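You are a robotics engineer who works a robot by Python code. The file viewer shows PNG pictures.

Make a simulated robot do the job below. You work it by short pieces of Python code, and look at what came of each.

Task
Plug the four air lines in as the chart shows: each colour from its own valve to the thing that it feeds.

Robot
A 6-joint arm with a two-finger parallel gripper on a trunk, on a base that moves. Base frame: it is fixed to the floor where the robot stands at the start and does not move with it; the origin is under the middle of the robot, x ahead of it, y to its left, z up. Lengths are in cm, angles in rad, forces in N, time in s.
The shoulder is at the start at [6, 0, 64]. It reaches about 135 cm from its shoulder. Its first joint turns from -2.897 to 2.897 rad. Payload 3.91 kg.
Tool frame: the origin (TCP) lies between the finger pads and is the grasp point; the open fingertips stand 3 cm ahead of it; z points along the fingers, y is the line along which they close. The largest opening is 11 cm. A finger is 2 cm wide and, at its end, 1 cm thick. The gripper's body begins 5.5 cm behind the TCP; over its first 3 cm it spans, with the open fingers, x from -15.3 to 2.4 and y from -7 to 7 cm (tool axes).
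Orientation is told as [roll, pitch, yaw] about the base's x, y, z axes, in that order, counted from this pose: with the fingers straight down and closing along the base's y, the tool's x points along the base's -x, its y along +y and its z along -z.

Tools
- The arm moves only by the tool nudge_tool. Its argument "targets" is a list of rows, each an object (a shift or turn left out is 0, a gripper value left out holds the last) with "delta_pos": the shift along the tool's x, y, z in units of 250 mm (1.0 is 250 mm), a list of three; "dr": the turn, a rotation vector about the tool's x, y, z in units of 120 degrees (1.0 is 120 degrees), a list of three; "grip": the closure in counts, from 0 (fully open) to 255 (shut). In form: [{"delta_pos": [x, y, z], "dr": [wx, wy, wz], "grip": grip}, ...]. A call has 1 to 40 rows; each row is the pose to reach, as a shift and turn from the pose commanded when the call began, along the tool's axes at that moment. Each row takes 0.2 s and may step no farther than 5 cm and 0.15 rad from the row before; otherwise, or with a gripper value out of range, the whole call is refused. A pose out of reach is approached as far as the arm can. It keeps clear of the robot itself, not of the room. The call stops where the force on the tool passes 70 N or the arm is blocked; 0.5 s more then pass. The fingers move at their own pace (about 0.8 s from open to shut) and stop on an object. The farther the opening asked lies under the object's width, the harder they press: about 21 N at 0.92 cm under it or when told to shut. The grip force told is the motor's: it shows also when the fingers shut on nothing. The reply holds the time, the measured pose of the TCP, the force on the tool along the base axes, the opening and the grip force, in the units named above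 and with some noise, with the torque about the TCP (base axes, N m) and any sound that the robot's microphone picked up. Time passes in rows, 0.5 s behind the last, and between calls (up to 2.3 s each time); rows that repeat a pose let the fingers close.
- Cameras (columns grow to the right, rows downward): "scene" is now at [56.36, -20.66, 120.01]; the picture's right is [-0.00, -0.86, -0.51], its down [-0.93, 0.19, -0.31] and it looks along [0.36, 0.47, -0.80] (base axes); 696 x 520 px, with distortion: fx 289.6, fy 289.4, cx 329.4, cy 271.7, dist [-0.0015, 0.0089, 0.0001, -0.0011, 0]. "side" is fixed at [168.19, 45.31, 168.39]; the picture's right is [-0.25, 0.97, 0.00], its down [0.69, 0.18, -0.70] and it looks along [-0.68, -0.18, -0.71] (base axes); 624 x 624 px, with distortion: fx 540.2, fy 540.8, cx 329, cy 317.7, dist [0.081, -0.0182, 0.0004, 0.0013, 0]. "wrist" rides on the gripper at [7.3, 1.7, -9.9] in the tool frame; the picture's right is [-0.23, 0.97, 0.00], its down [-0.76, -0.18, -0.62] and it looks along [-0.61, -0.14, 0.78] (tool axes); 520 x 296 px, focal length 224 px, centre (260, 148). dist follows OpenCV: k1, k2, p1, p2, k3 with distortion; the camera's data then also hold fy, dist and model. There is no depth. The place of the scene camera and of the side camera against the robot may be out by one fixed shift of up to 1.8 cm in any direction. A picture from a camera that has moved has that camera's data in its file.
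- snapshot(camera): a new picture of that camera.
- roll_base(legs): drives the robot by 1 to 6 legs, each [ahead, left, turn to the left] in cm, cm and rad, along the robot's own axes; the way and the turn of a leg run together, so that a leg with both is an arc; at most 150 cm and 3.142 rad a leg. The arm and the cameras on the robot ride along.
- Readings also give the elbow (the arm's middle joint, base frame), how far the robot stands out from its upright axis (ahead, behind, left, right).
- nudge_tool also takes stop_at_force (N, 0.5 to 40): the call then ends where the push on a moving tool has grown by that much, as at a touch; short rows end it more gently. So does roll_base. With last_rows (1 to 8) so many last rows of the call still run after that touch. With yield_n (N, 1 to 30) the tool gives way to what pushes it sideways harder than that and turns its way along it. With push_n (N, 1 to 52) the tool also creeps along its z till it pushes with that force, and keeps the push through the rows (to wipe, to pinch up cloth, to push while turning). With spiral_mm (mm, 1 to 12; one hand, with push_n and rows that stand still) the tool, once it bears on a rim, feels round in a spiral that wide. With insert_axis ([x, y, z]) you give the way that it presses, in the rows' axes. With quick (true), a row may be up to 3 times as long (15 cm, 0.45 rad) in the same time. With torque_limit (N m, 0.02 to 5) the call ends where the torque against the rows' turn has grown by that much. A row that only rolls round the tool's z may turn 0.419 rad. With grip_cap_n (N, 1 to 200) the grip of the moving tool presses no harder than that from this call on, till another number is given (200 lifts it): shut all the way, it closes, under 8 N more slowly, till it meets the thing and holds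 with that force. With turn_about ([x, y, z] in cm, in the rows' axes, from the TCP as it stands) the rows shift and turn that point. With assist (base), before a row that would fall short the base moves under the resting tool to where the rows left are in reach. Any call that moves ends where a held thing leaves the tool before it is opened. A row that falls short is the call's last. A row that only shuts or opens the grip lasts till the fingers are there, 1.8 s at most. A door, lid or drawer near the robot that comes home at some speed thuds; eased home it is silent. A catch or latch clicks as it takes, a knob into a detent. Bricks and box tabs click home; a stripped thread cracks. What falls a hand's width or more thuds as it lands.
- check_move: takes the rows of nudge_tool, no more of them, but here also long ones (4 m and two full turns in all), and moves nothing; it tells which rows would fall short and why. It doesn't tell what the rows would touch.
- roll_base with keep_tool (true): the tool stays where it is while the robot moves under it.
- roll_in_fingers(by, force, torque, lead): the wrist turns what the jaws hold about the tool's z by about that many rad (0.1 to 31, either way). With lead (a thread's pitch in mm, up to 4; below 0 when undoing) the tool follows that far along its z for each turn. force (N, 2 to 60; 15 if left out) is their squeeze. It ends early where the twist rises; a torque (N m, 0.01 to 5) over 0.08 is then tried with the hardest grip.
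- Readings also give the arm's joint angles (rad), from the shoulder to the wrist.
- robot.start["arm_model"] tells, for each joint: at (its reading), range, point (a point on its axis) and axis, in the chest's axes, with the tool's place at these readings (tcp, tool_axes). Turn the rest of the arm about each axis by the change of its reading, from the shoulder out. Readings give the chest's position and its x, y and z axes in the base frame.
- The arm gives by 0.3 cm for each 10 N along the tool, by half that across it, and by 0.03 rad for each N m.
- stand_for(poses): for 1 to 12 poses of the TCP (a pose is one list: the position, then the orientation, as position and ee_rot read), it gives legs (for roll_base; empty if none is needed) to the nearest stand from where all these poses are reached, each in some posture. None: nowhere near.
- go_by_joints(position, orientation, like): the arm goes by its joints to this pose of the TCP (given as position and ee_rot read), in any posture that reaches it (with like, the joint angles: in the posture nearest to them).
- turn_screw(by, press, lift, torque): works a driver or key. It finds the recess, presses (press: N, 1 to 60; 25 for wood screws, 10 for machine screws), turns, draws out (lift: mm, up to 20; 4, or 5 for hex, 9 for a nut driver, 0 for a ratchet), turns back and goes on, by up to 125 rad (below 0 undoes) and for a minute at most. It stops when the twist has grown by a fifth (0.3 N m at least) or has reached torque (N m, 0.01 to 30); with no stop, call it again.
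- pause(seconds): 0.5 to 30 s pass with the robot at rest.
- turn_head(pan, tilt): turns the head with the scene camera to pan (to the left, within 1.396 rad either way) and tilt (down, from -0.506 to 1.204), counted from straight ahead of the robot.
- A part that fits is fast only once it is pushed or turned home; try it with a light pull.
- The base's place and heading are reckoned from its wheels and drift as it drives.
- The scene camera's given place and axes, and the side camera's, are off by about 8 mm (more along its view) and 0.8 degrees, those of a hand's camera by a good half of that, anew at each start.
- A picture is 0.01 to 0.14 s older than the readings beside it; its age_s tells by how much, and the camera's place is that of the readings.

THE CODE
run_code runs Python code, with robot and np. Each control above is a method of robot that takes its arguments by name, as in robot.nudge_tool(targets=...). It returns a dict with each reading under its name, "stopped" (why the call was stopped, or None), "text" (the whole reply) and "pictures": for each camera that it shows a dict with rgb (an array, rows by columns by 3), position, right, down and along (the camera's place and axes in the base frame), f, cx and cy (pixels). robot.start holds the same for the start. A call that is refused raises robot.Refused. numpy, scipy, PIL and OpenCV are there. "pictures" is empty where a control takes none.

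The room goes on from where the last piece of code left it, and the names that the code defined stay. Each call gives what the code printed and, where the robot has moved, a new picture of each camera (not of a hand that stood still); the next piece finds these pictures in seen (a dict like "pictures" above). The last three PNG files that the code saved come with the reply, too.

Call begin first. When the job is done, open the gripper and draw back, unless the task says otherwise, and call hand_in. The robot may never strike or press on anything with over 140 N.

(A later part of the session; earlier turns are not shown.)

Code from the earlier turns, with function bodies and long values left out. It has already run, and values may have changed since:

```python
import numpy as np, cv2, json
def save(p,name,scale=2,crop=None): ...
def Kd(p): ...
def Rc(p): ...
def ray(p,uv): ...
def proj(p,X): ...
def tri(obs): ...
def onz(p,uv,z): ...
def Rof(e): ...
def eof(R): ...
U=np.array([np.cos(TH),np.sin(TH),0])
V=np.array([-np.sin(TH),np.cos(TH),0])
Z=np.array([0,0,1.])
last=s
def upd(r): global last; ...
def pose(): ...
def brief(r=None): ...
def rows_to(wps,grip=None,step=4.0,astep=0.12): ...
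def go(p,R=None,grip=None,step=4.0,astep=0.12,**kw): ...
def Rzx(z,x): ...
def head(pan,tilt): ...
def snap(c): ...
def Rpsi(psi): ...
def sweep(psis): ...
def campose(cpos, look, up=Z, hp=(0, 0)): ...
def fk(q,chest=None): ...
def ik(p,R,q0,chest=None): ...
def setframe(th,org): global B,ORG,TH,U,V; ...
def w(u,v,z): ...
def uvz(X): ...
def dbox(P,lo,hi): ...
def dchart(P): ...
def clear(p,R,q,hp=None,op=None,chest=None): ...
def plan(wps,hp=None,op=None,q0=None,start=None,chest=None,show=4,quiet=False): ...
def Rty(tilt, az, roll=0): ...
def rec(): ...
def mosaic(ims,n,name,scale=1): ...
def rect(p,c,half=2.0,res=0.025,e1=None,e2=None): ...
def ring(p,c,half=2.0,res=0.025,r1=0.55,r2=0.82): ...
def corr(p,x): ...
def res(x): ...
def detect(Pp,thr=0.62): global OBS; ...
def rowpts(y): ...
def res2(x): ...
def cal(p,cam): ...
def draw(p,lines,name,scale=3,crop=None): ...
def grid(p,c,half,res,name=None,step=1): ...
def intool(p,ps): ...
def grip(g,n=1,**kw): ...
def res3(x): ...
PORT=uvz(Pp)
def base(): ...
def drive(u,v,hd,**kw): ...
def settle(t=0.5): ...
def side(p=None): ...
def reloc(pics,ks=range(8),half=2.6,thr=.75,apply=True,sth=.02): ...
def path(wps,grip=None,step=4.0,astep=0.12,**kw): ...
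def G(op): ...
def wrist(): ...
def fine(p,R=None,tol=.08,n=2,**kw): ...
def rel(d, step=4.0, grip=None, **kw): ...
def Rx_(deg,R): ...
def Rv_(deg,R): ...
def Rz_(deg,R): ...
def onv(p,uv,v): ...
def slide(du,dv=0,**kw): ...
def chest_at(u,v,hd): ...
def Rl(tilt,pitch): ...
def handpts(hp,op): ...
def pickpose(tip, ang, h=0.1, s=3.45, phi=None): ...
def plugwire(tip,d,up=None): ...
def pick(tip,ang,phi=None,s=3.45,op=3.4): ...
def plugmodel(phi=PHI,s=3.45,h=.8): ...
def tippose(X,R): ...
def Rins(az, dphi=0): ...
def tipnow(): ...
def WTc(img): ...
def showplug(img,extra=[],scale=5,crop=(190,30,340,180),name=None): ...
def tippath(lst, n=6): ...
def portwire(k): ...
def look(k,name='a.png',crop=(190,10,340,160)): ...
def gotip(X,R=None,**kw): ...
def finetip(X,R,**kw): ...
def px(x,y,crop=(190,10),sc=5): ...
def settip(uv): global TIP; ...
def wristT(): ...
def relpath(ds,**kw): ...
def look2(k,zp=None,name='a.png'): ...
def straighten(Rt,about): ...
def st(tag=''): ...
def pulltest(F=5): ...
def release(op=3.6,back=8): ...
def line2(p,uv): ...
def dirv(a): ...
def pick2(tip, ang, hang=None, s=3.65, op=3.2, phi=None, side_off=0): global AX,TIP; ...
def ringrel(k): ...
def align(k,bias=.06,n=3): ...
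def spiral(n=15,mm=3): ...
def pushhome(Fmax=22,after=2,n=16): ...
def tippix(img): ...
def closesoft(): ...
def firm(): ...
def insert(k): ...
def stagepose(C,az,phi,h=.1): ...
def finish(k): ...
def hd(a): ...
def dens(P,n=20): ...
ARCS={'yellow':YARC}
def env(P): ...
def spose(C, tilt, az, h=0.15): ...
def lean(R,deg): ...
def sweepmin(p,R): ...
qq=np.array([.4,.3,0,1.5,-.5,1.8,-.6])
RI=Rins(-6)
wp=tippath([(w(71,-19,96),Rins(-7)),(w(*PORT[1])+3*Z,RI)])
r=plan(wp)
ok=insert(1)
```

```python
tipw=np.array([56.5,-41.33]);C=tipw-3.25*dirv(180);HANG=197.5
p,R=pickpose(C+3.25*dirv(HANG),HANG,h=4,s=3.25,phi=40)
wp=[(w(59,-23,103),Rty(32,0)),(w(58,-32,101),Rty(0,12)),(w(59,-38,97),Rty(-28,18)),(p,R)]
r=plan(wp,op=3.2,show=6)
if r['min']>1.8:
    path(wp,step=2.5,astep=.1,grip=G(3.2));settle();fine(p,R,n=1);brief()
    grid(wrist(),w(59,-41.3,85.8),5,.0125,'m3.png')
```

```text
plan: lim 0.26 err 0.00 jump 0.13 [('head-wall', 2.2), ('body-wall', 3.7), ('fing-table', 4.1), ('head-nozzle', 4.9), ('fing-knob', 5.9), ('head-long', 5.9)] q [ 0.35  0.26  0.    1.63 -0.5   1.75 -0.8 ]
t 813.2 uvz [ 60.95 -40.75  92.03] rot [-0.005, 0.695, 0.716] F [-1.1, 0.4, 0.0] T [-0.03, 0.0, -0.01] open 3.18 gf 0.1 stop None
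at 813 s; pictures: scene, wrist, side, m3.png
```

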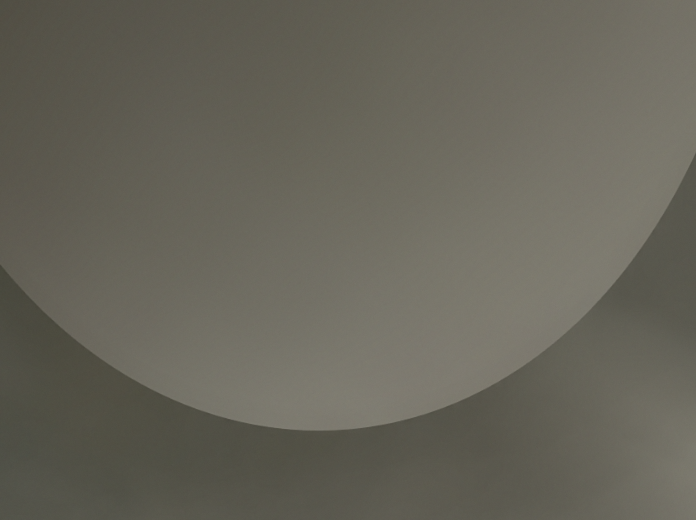

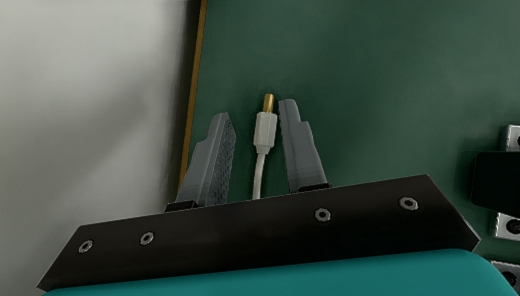

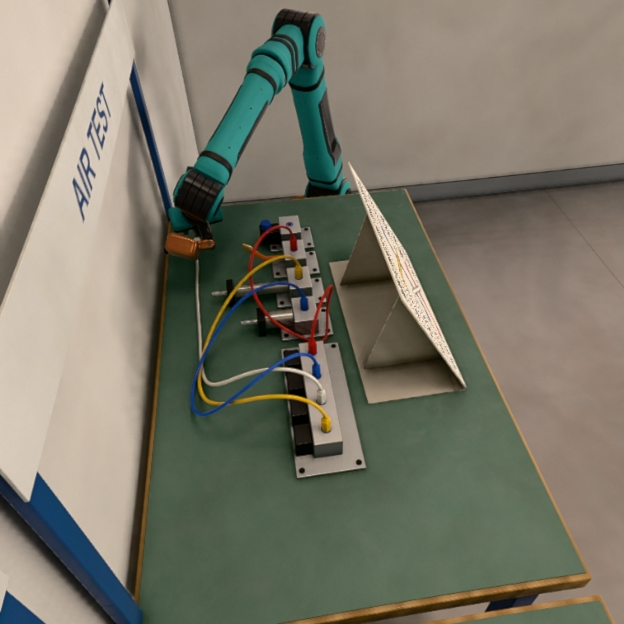

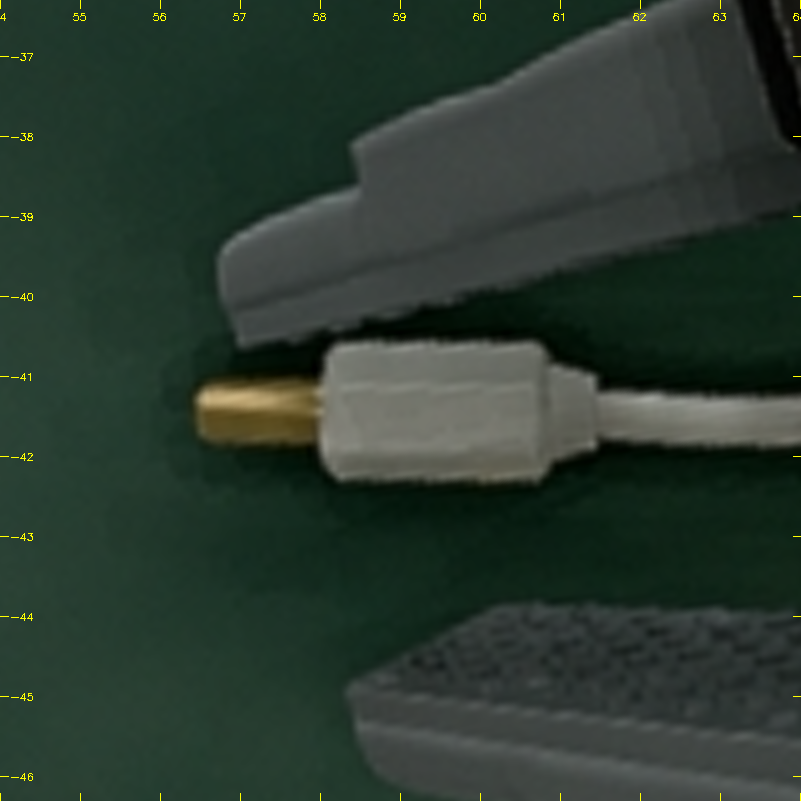

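```python
r_=pick2((56.45,-41.44),180,hang=HANG,op=3.2,s=3.2,phi=40)
ims=[showplug(snap('wrist'))]
if r_ is not None:
    ims+=closesoft()
    rel(.3*Z,step=.1);settle(1);brief();a=snap('wrist');ims.append(showplug(a));print(tippix(a))
mosaic(ims,3,'m3.png',.8)
```

```text
t 818.8 uvz [ 60.63 -40.79  88.04] rot [0.001, 0.697, 0.728] F [1.1, 0.0, 2.1] T [0.0, -0.02, 0.01] open 3.2 gf 0.0 stop stopped in row 8: the force on the tool changed by as much as was asked; the commanded pose now lies on the row's line, as far along as the tool got
corner over bench 0.07
t 821.4 uvz [ 60.66 -40.81  88.05] rot [-0.001, 0.693, 0.729] F [0.2, -0.2, 1.4] T [0.01, 0.02, -0.02] open 1.66 gf 7.6 stop None
tip px [248.66730888  83.82984756]
t 823.3 uvz [ 60.6  -40.88  88.2 ] rot [0.001, 0.691, 0.728] F [-0.8, 0.1, 0.1] T [0.0, 0.0, 0.02] open 1.66 gf 7.2 stop None
[248.62855378  83.81315318]
at 823 s; pictures: scene, wrist, side, m3.png
```

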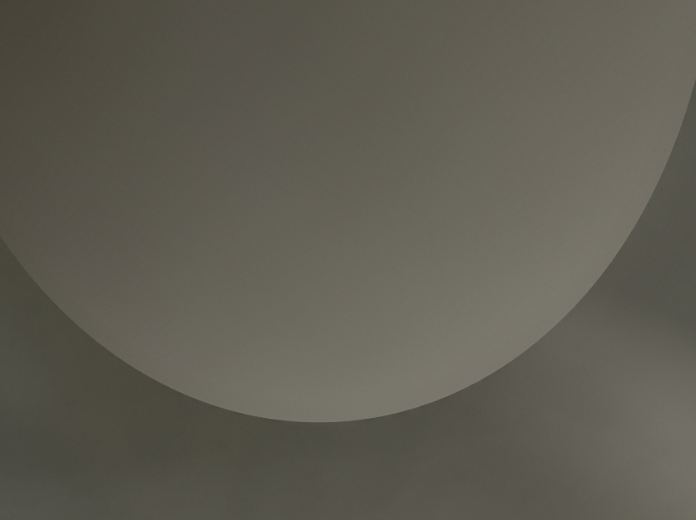

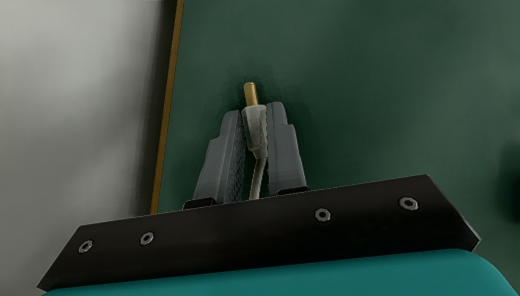

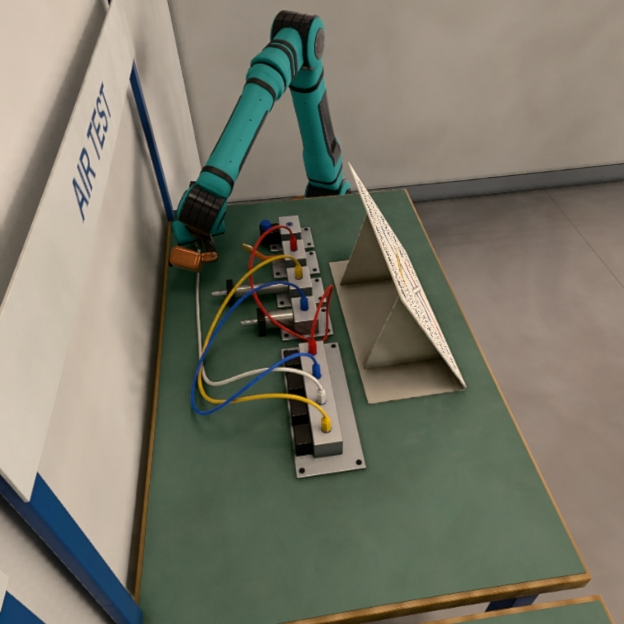

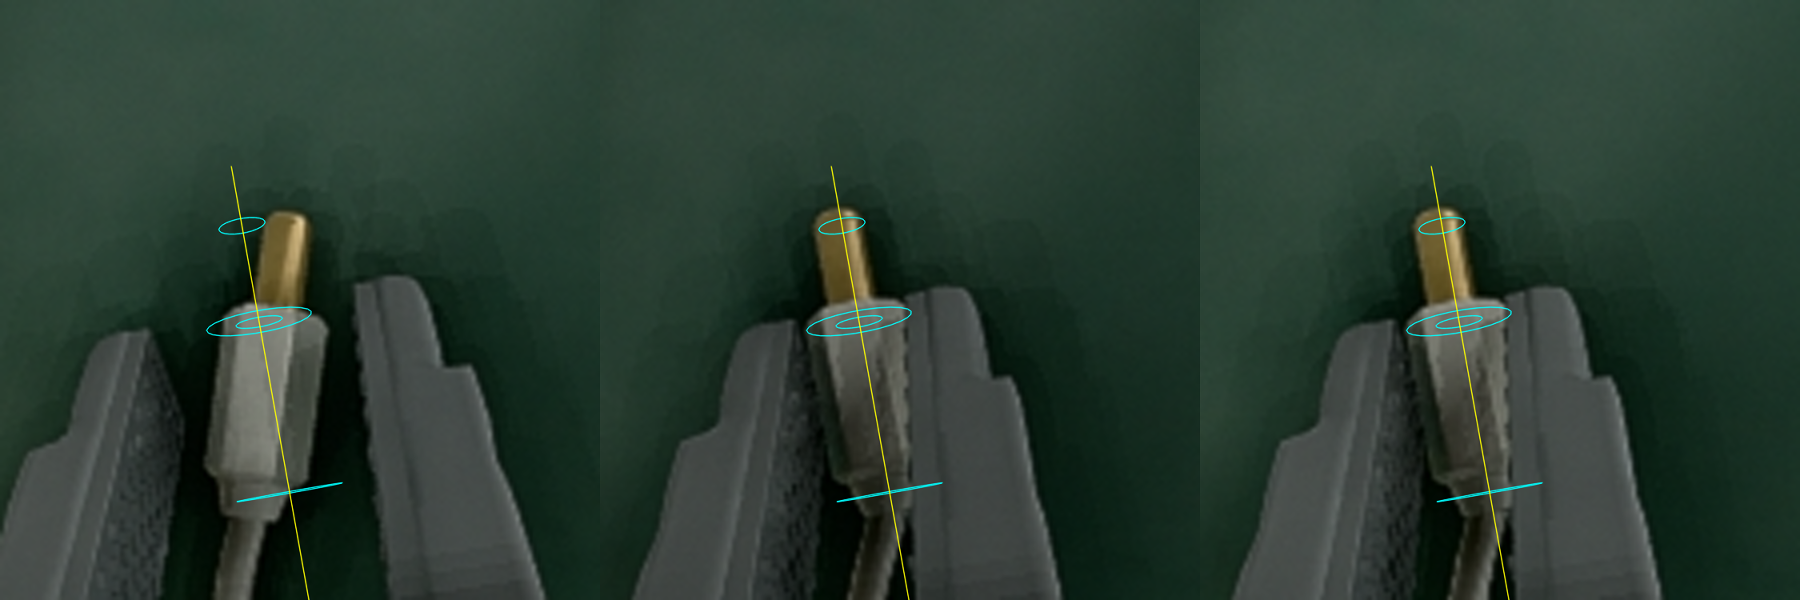

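```python
ims=firm();mosaic(ims,2,'m3.png',.8)
a=snap('wrist');settip(tippix(a))
L=[(w(56.5,-41.5,91),Rty(-38,18)),(w(58,-38,97),Rty(-24,16)),(w(61,-33,103),Rty(5,5)),(w(62,-28,105),Rty(30,-5)),(w(62,-22,103),Rins(-8))]
for i in range(1,len(L)+1):
    r=plan(tippath(L[:i]))
q0=r['q']
for az in (-18,-12,-6,0,6):
    R_=Rins(az);print(az,end='')
    plan([tippose(w(*PORT[0])-1.6*Z,R_)],start=tippose(w(*PORT[0])+3*Z,R_),q0=q0,show=7)
```

```text
t 824.5 uvz [ 60.69 -41.03  89.3 ] rot [0.0, 0.693, 0.73] F [-0.9, -0.5, 0.0] T [0.01, 0.01, 0.03] open 1.66 gf 7.5 stop None
t 826.7 uvz [ 60.64 -40.95  89.15] rot [0.001, 0.693, 0.73] F [0.1, -0.1, -0.6] T [0.02, -0.01, 0.01] open 1.58 gf 21.1 stop None
tip px [248.70331887  83.65647531]
tip shift [ 0.16 -0.06] [ 1.9  -0.01  4.39]
 plan: lim 0.27 err 0.00 jump 0.02 [('head-wall', 2.7), ('fing-table', 3.3), ('body-wall', 4.1), ('head-nozzle', 4.1)] q [ 0.34  0.23  0.    1.63 -0.48  1.74 -0.81]
 plan: lim 0.27 err 0.00 jump 0.06 [('head-wall', 2.7), ('fing-table', 3.3), ('body-wall', 4.1), ('head-nozzle', 4.1)] q [ 0.34  0.15  0.    1.56 -0.3   1.72 -0.81]
 plan: lim 0.27 err 0.00 jump 0.06 [('head-sign', 2.5), ('head-wall', 2.7), ('fing-table', 3.3), ('body-wall', 4.1)] q [ 0.39  0.01  0.    1.56  0.05  1.5  -0.66]
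 plan: lim 0.27 err 0.00 jump 0.07 [('head-sign', 2.5), ('head-wall', 2.7), ('fing-table', 3.3), ('body-wall', 4.1)] q [ 0.39 -0.18  0.    1.75  0.27  1.11 -0.55]
 plan: lim 0.27 err 0.00 jump 0.11 [('head-sign', 2.5), ('head-wall', 2.7), ('fing-table', 3.3), ('body-wall', 4.1)] q [ 0.33 -0.35  0.    2.02  0.45  0.68 -0.6 ]
-18 plan: lim 0.27 err 0.00 jump 0.53 [('fing-cons', 0.1), ('fing-knob', 1.9), ('fing-table', 5.1), ('body-cons', 6.0), ('wcam-table', 6.5), ('body-knob', 6.9), ('fing-red', 8.5)] q [ 0.16 -0.36  0.    2.29  0.07  0.33 -0.08]
-12 plan: lim 0.27 err 0.00 jump 0.27 [('fing-cons', 0.1), ('fing-knob', 1.9), ('fing-table', 5.1), ('body-cons', 6.0), ('wcam-table', 6.5), ('body-knob', 6.6), ('mount-cons', 8.6)] q [ 0.21 -0.36  0.    2.29  0.4   0.37 -0.5 ]
-6 plan: lim 0.28 err 0.00 jump 0.23 [('fing-cons', 0.1), ('fing-knob', 1.9), ('fing-table', 5.1), ('body-cons', 6.1), ('body-knob', 6.3), ('wcam-table', 6.5), ('mount-cons', 8.6)] q [ 0.26 -0.35  0.    2.29  0.64  0.44 -0.82]
0 plan: lim 0.29 err 0.00 jump 0.39 [('fing-cons', 0.1), ('fing-knob', 1.9), ('fing-table', 5.1), ('body-knob', 6.0), ('body-cons', 6.2), ('wcam-table', 6.5), ('mount-knob', 8.4)] q [ 0.31 -0.33  0.    2.28  0.8   0.53 -1.05]
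6 plan: lim 0.30 err 0.00 jump 0.56 [('fing-cons', 0.1), ('fing-knob', 1.8), ('fing-table', 5.1), ('body-knob', 5.6), ('body-cons', 6.1), ('wcam-table', 6.5), ('mount-knob', 8.2)] q [ 0.35 -0.31  0.    2.26  0.89  0.63 -1.23]
at 827 s; pictures: scene, wrist, side, m3.png
```

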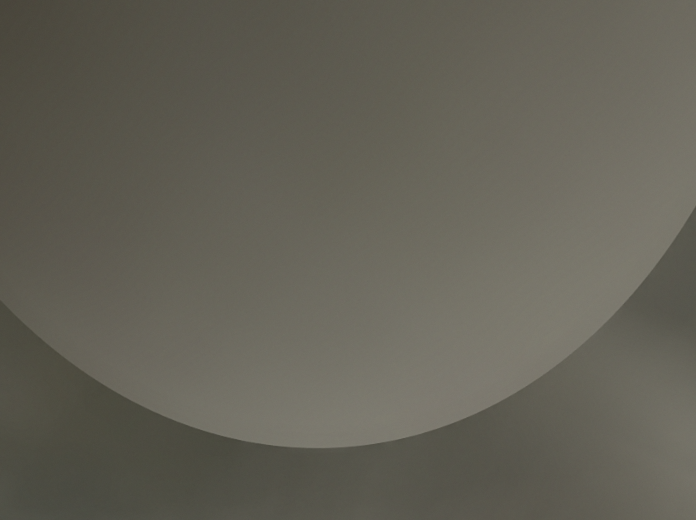

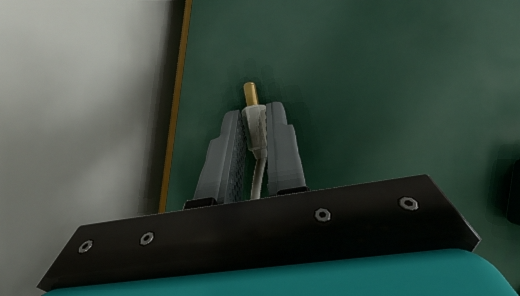

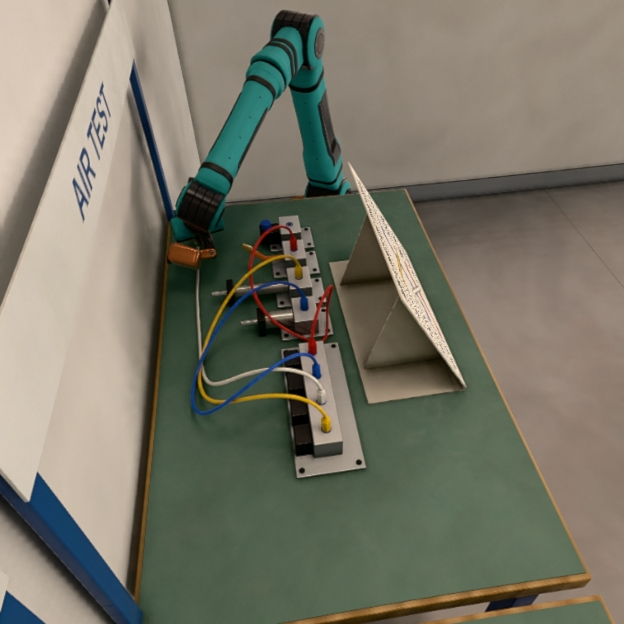

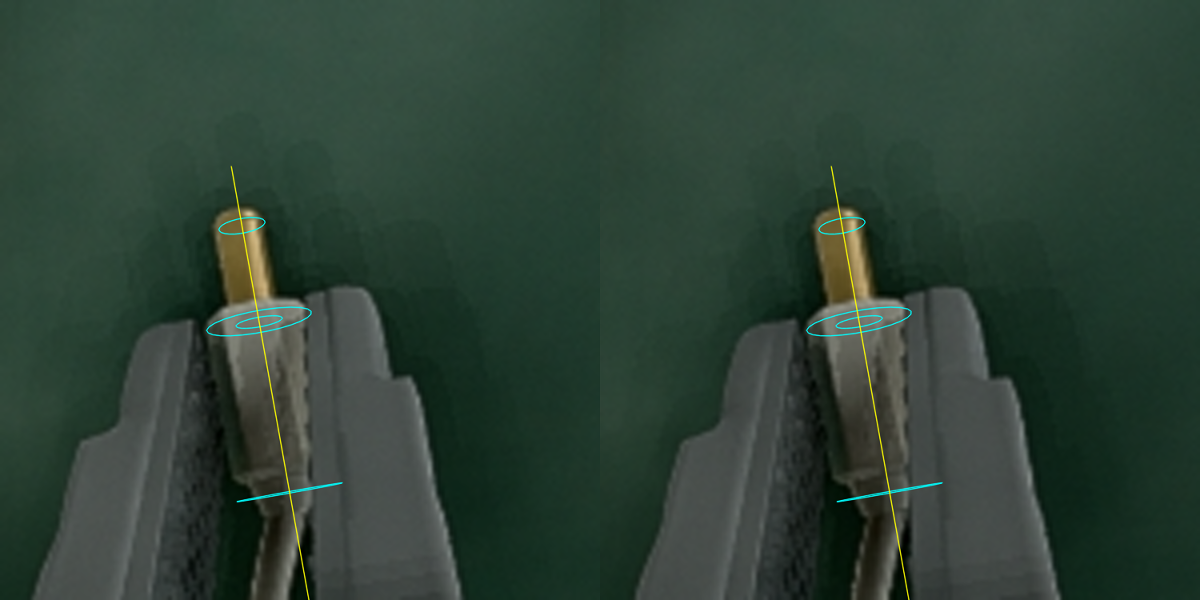

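```python
ims=[]
path(tippath(L[:1]),step=.8,astep=.05);brief()
for seg in (L[1:3],L[3:4]):
    if not last['stopped'] and last['opening']>1.3:
        path(tippath(seg),step=1.2,astep=.06);brief();ims.append(snap('side')['rgb'][140:440,150:380]);print(tippix(snap('wrist')))
mosaic(ims,2,'m3.png',4)
```

```text
t 828.3 uvz [ 60.57 -40.22  93.35] rot [-0.003, 0.667, 0.728] F [-0.1, -0.5, -0.2] T [-0.02, 0.02, 0.0] open 1.58 gf 21.6 stop None
t 832.2 uvz [ 62.5  -32.68 107.43] rot [-0.001, -0.089, 0.512] F [0.5, -0.5, 0.1] T [-0.03, -0.01, 0.0] open 1.58 gf 21.2 stop None
[248.81042973  83.94796474]
t 834.4 uvz [ 61.6  -27.96 109.97] rot [0.004, -0.52, 0.319] F [-1.2, 0.0, -0.2] T [0.0, -0.01, 0.01] open 1.58 gf 20.9 stop None
[248.54544668  82.19315711]
at 834 s; pictures: scene, wrist, side, m3.png
```

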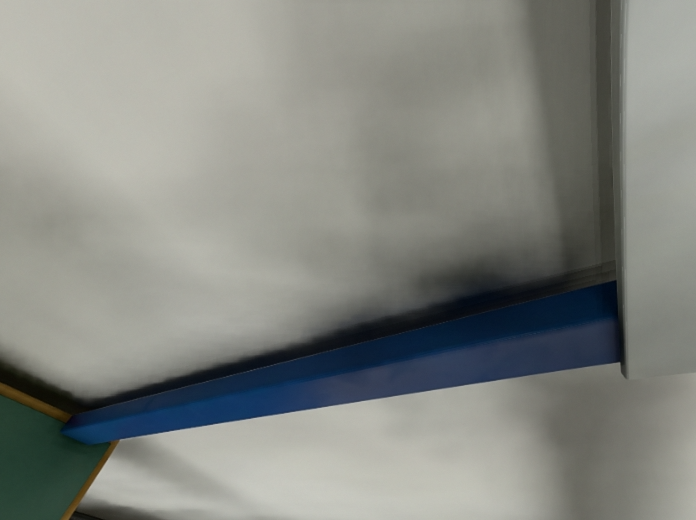

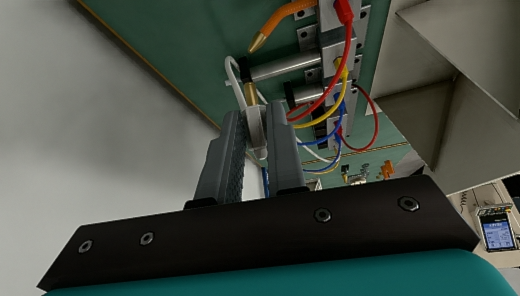

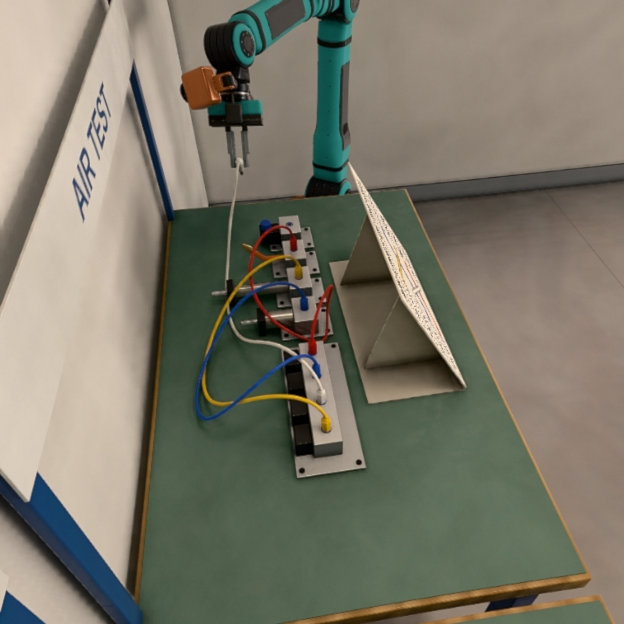

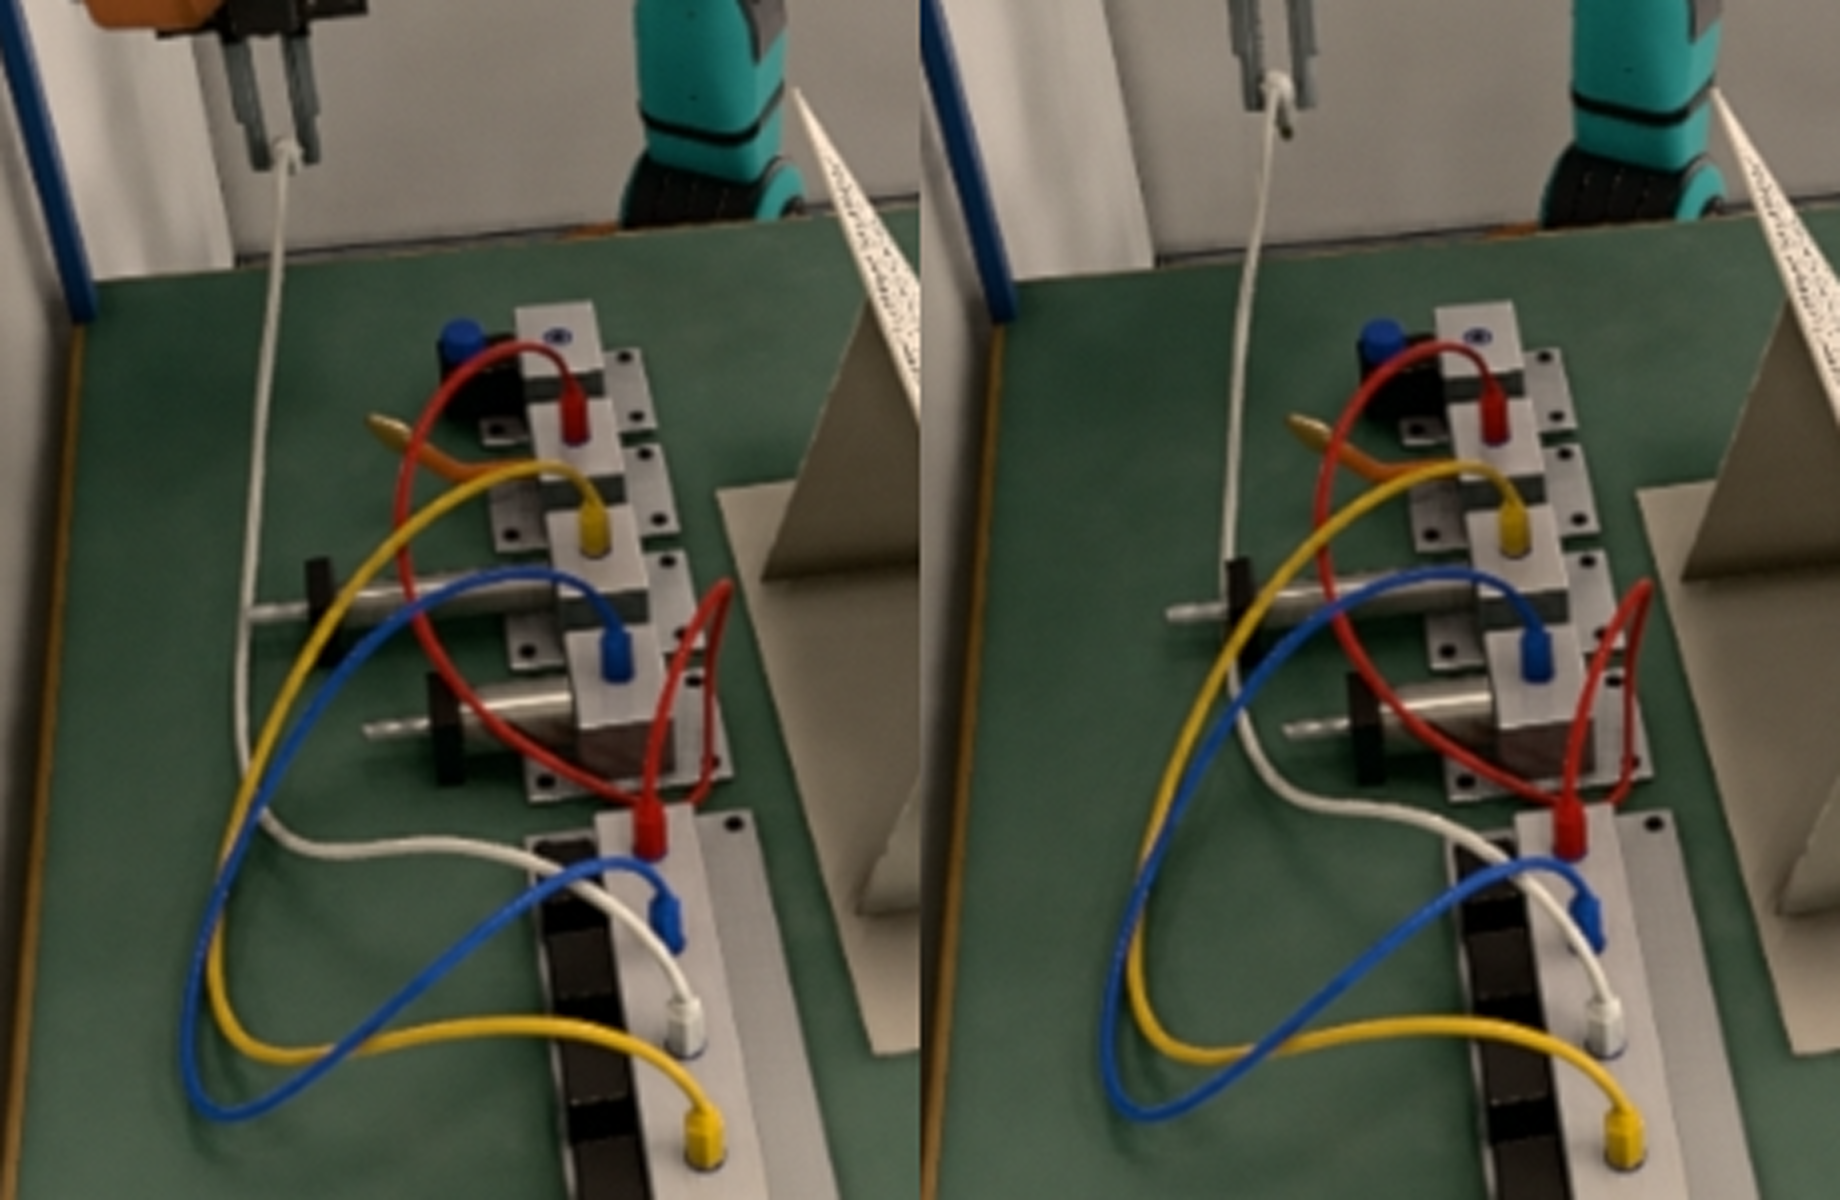

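```python
save(seen['wrist'],'m3.png',8,(200,30,330,130));save(seen['side'],'m4.png',10,(195,260,275,340))
```

```text
at 834 s; pictures: m3.png, m4.png
```

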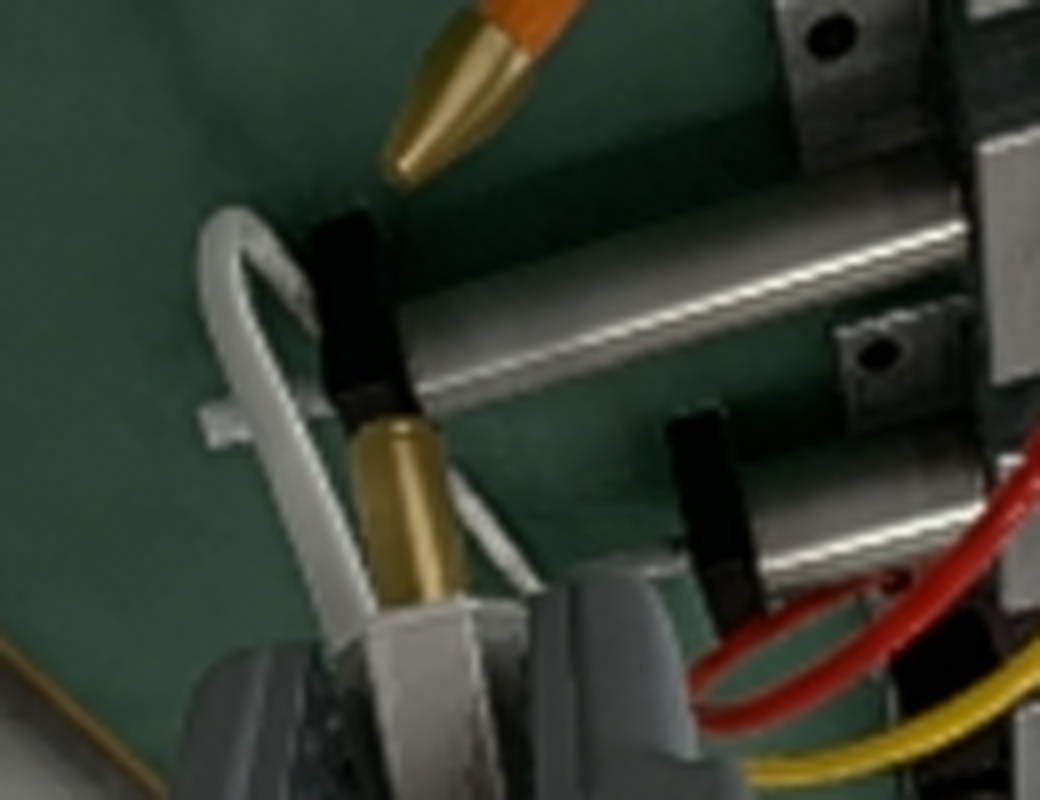

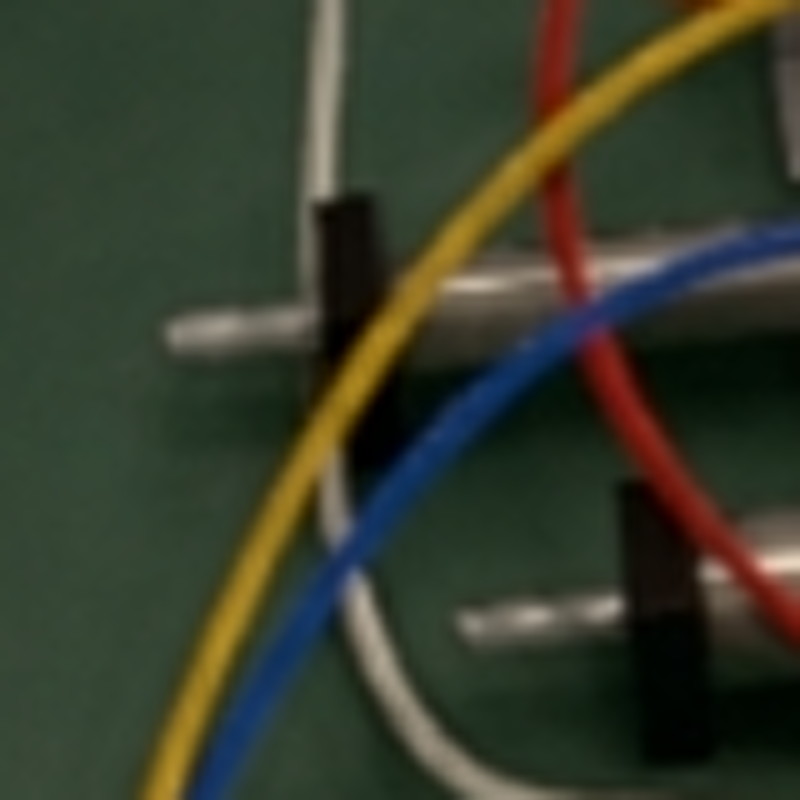

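```python
P,R=pose();s_=sweepmin(P,R);print(s_)
L=[(w(64,-36,102),lean(Rty(8,10),6)),(w(68,-44,96),lean(Rty(-10,20),14)),(w(72,-45,96),lean(Rty(-10,22),17))]
for i in range(1,len(L)+1): r=plan(tippath(L[:i]),hp=(1.39,.6),show=6)
```

```text
[('head-sign', 7.1), ('head-wall', 11.1), ('head-post', 11.8), ('body-sign', 12.1), ('fore-sign', 13.5)]
 plan: lim 0.61 err 0.00 jump 0.05 [('body-sign', 6.6), ('fore-sign', 6.8), ('body-wall', 8.4), ('wcam-sign', 10.8), ('fore-wall', 10.8), ('mount-sign', 11.1)] q [ 0.39  0.04  0.    1.55  0.01  1.4  -0.75]
 plan: lim 0.55 err 0.02 jump 0.06 [('body-wall', 3.5), ('fore-sign', 5.1), ('body-sign', 5.6), ('fing-wall', 5.7), ('head-red', 6.4), ('fore-wall', 8.4)] q [ 0.33  0.23  0.    1.46 -0.35  1.46 -0.8 ]
 plan: lim 0.55 err 0.02 jump 0.06 [('body-wall', 3.3), ('fing-wall', 4.8), ('fore-sign', 5.1), ('head-red', 5.1), ('body-sign', 5.6), ('head-blueG', 7.5)] q [ 0.3   0.29  0.    1.39 -0.4   1.45 -0.8 ]
at 834 s; pictures: none, as the robot has not moved
```

```python
head(1.39,.6);brief()
ims=[]
for seg in (L[:2],L[2:]):
    if not last['stopped'] and last['opening']>1.3:
        path(tippath(seg),step=1.2,astep=.06);brief();ims.append(snap('side')['rgb'][140:440,150:380]);print(tippix(snap('wrist')))
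mosaic(ims,2,'m3.png',4)
```

```text
t 837.5 uvz [ 61.58 -27.97 109.99] rot [0.003, -0.519, 0.321] F [-0.1, -0.2, -0.4] T [0.0, 0.02, -0.01] open 1.58 gf 20.3 stop None
t 841.8 uvz [ 70.31 -42.36  99.72] rot [-0.237, 0.251, 0.717] F [-0.2, -0.2, -0.7] T [0.02, 0.0, -0.01] open 1.58 gf 21.2 stop None
[241.97551897  57.20036138]
t 843.2 uvz [ 74.62 -42.76  99.54] rot [-0.294, 0.275, 0.74] F [-0.4, -0.5, 1.3] T [0.02, -0.01, -0.02] open 1.58 gf 20.6 stop None
[252.83197582  56.97423643]
at 843 s; pictures: scene, wrist, side, m3.png
```

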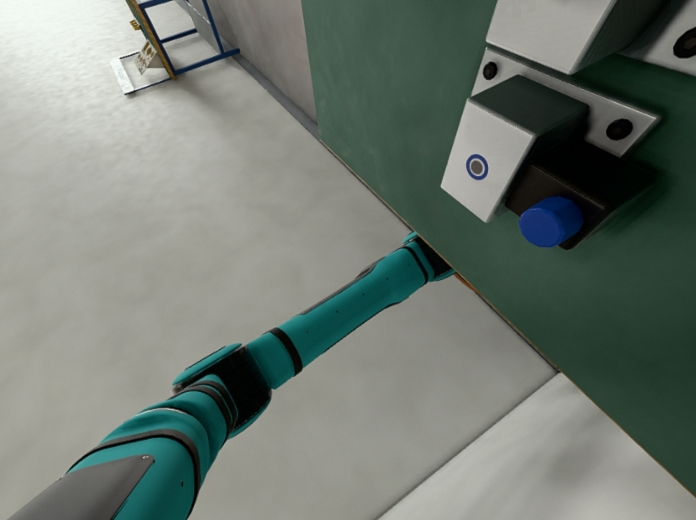

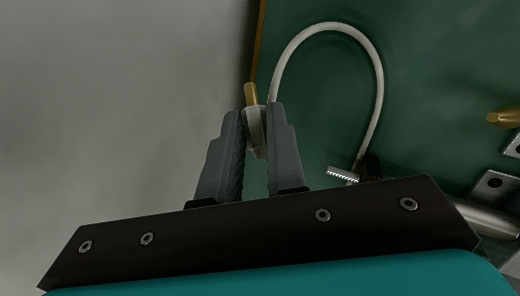

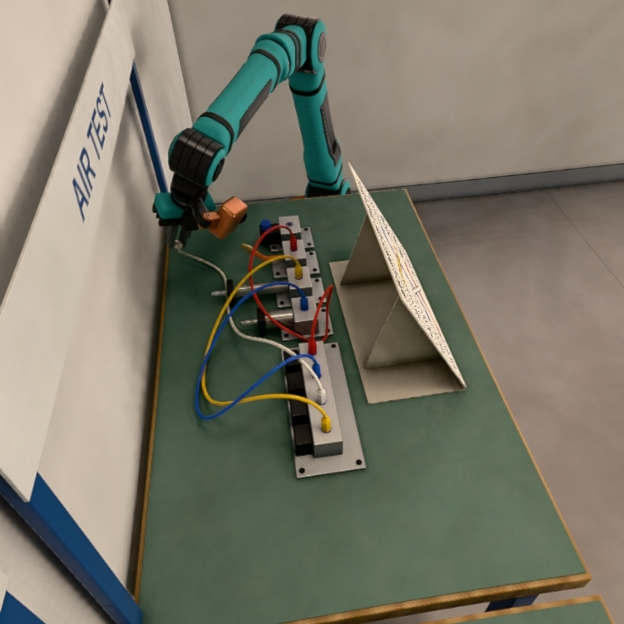

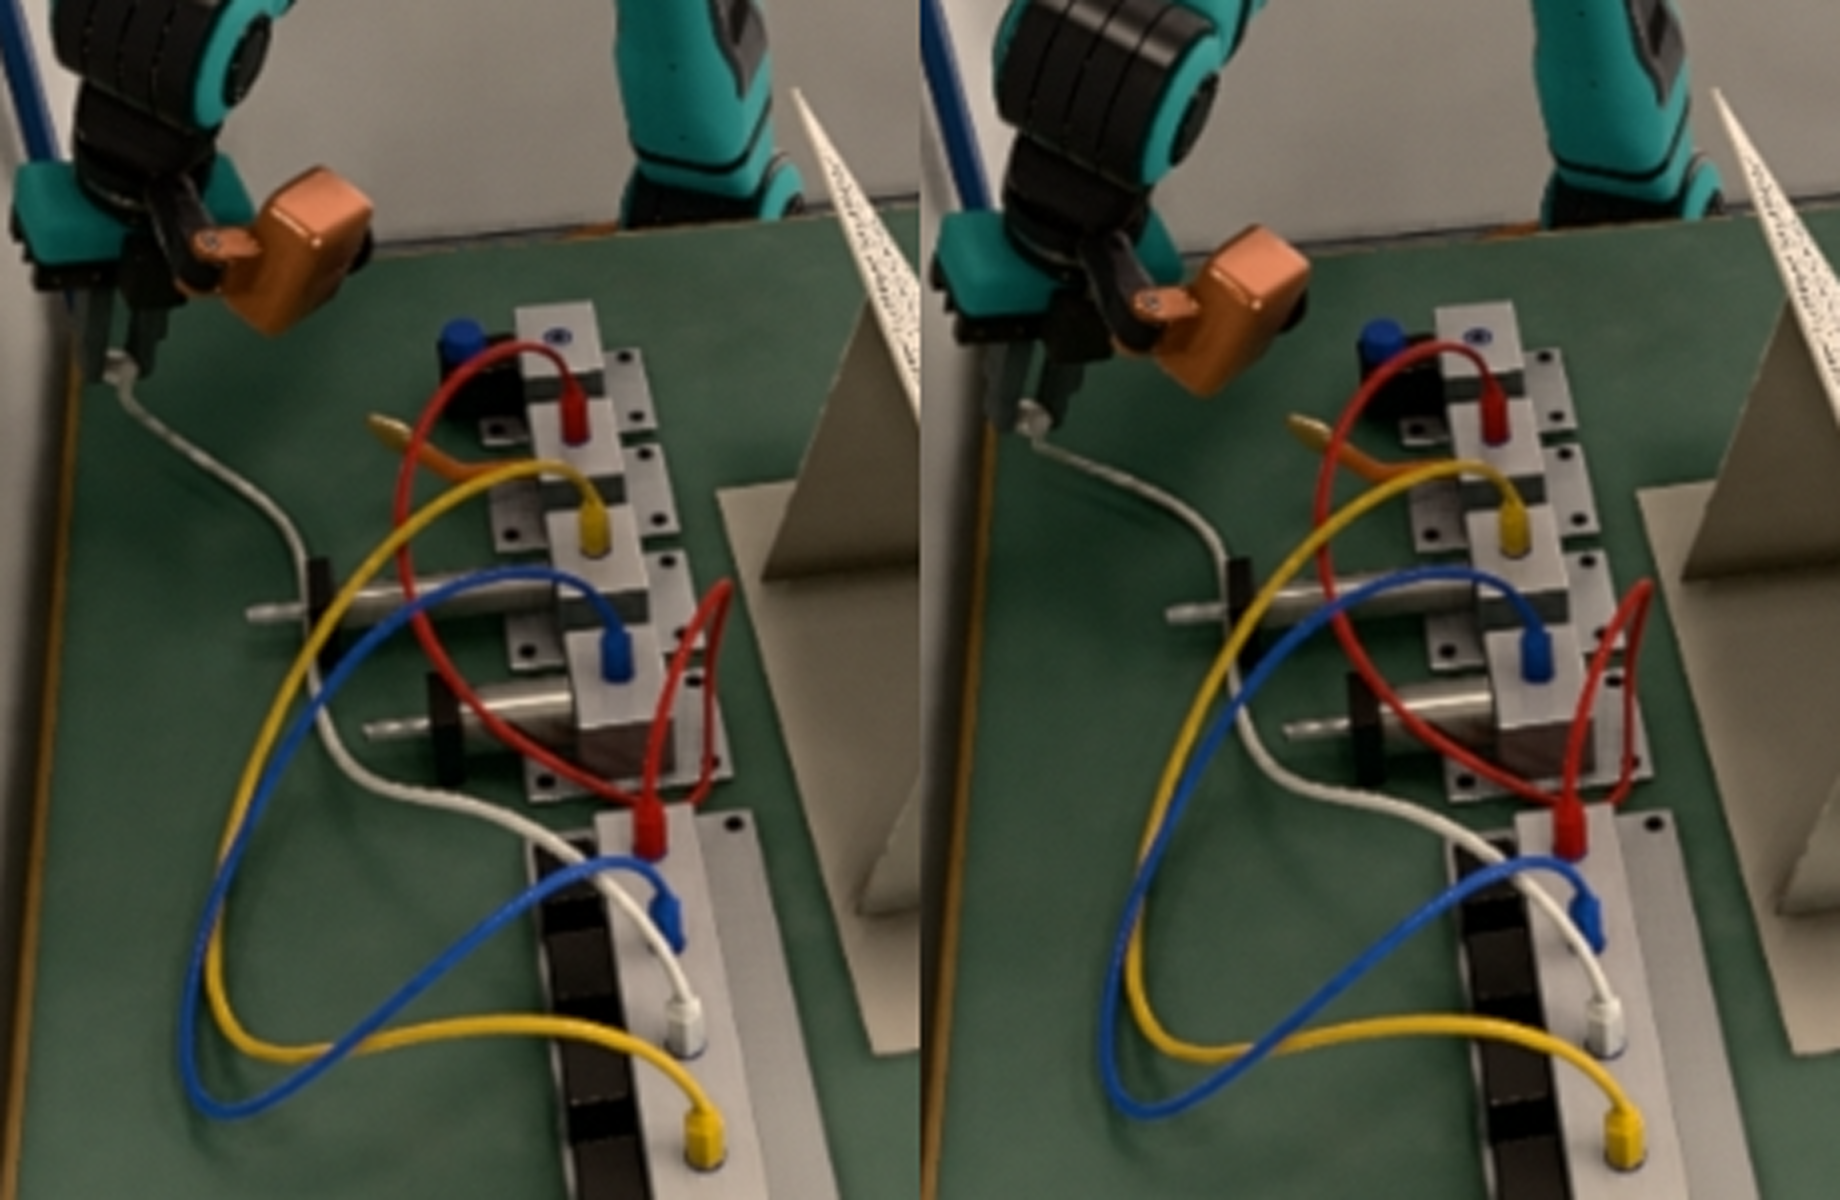

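```python
L=[(w(65,-39,102),lean(Rty(0,12),8)),(w(59,-32,104),Rty(12,6))]
r=plan(tippath(L),show=5)
path(tippath(L),step=1.5,astep=.07);brief()
P,R=pose();s_=sweepmin(P,R);print(s_)
if s_[0][1]>2: head(-1.39,.6);brief()
pl,Rl_=pickpose((48,-37.8),187,h=.1,s=3.25,phi=40)
wp=tippath([(w(52,-36,97),Rty(-20,8))])+[(pl+2.5*Z,Rl_)]
r=plan(wp+[(pl,Rl_)],show=6)
save(snap('side'),'m3.png',4,(150,140,380,440))
```

```text
plan: lim 0.52 err 0.00 jump 0.07 [('body-wall', 4.2), ('body-sign', 5.1), ('fore-sign', 5.2), ('fing-wall', 6.3), ('head-red', 7.2)] q [ 0.43 -0.07  0.    1.62  0.14  1.43 -0.73]
t 846.6 uvz [ 59.88 -32.14 108.81] rot [0.006, -0.21, 0.516] F [-1.0, 0.4, -0.7] T [-0.02, -0.01, 0.02] open 1.58 gf 21.5 stop None
[('head-sign', 3.0), ('head-wall', 7.0), ('body-sign', 7.4), ('fore-sign', 7.8), ('fore-post', 9.8)]
t 849.7 uvz [ 59.93 -32.12 108.83] rot [0.006, -0.208, 0.516] F [-0.1, 0.0, -0.2] T [0.0, -0.02, 0.04] open 1.58 gf 21.4 stop None
 plan: lim 0.25 err 0.00 jump 0.06 [('fing-table', 0.2), ('head-sign', 2.7), ('head-table', 2.9), ('head-nozzle', 3.4), ('head-wall', 3.4), ('mount-table', 4.1)] q [ 0.39  0.15  0.    1.84 -0.43  1.71 -0.63]
at 850 s; pictures: scene, wrist, side, m3.png
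```

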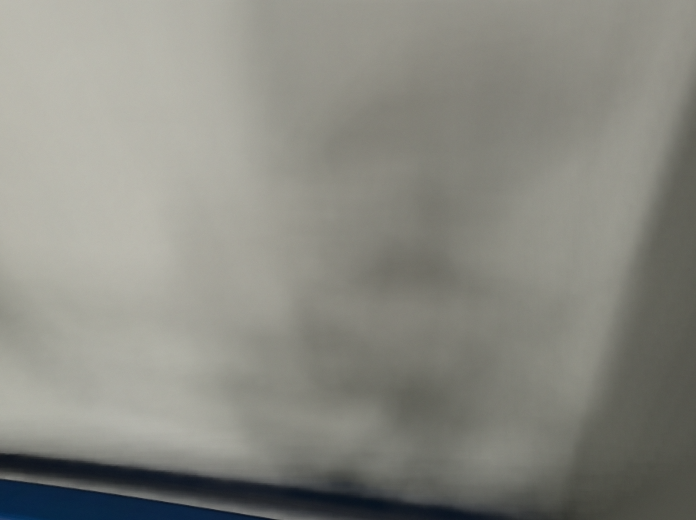

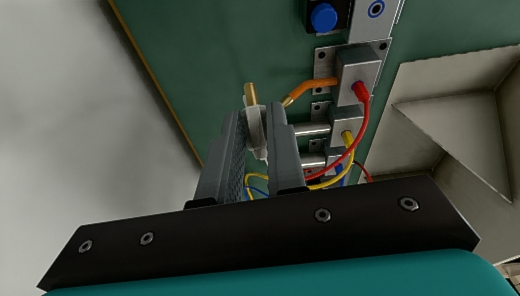

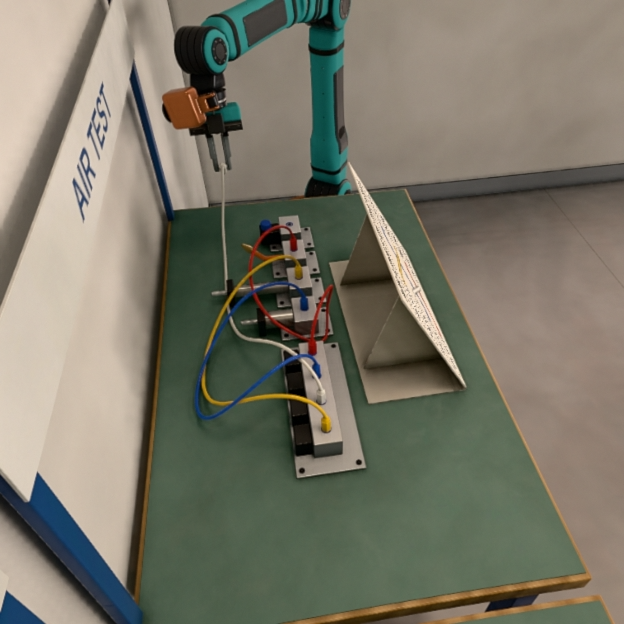

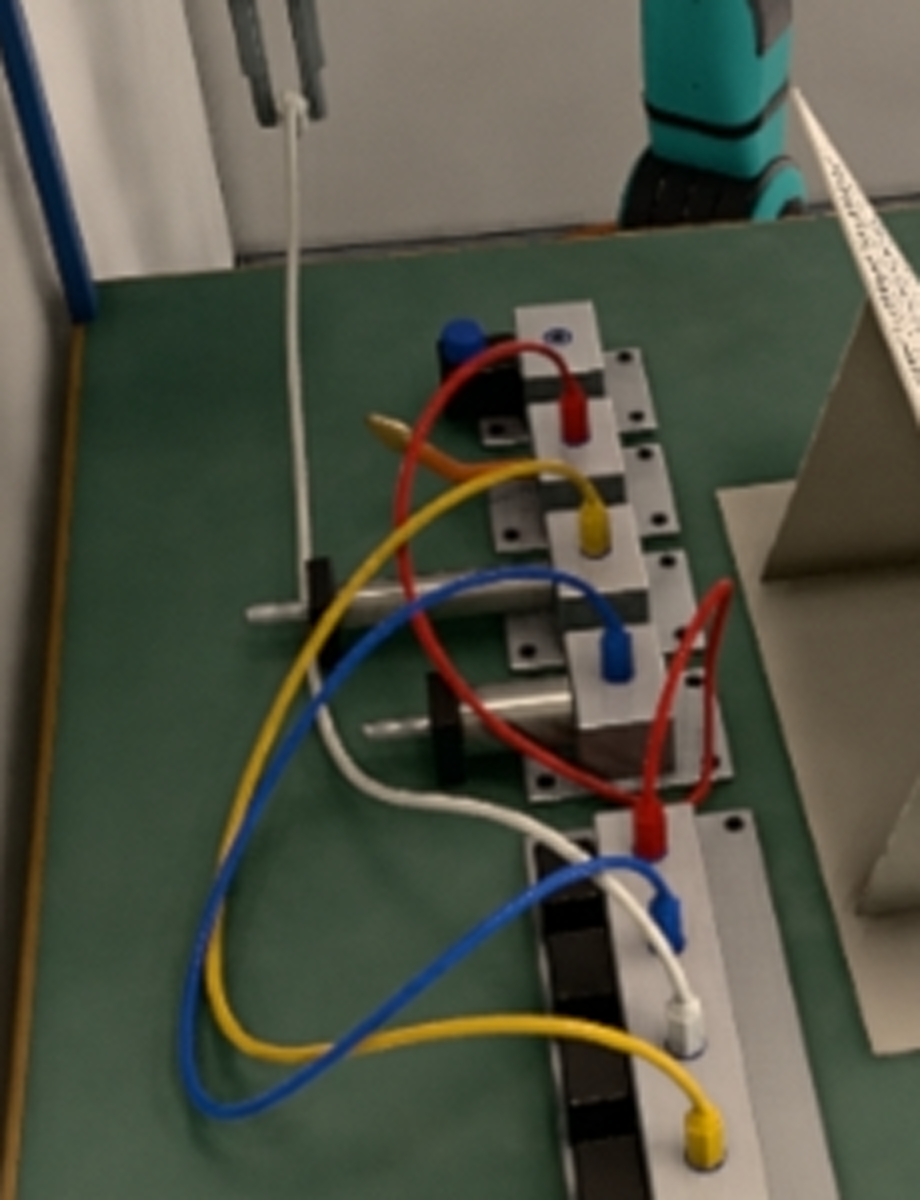

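```python
path(wp,step=1.2,astep=.06);brief()
go(pl+.5*Z,Rl_,step=.5,stop_at_force=4);brief()
if not last['stopped']: rel(-1.0*Z,step=.08,stop_at_force=2.5);brief()
ims=[showplug(snap('wrist'))]
grip(G(2.2),2);ims.append(showplug(snap('wrist')));grip(G(3.0),1)
PW=pose()
rel(4*Z,step=1);settle();brief()
mosaic(ims,2,'m3.png',.7)
grid(wrist(),w(51,-37.5,85.8),5,.0125,'m4.png')
```

```text
t 854.1 uvz [ 52.35 -37.06  90.39] rot [-0.003, 0.702, 0.538] F [-0.7, -3.1, 4.5] T [-0.04, 0.03, 0.01] open 1.58 gf 20.9 stop None
t 855.5 uvz [ 52.43 -37.21  89.75] rot [-0.005, 0.702, 0.538] F [0.3, -1.9, 6.1] T [-0.02, -0.03, -0.02] open 1.58 gf 21.1 stop stopped in row 4: the force on the tool changed by as much as was asked; the commanded pose now lies on the row's line, as far along as the tool got
t 859.1 uvz [ 52.32 -37.13  93.59] rot [-0.003, 0.697, 0.539] F [0.2, -1.0, 0.1] T [0.0, 0.01, 0.05] open 3.02 gf 0.3 stop None
at 859 s; pictures: scene, wrist, side, m3.png, m4.png
```

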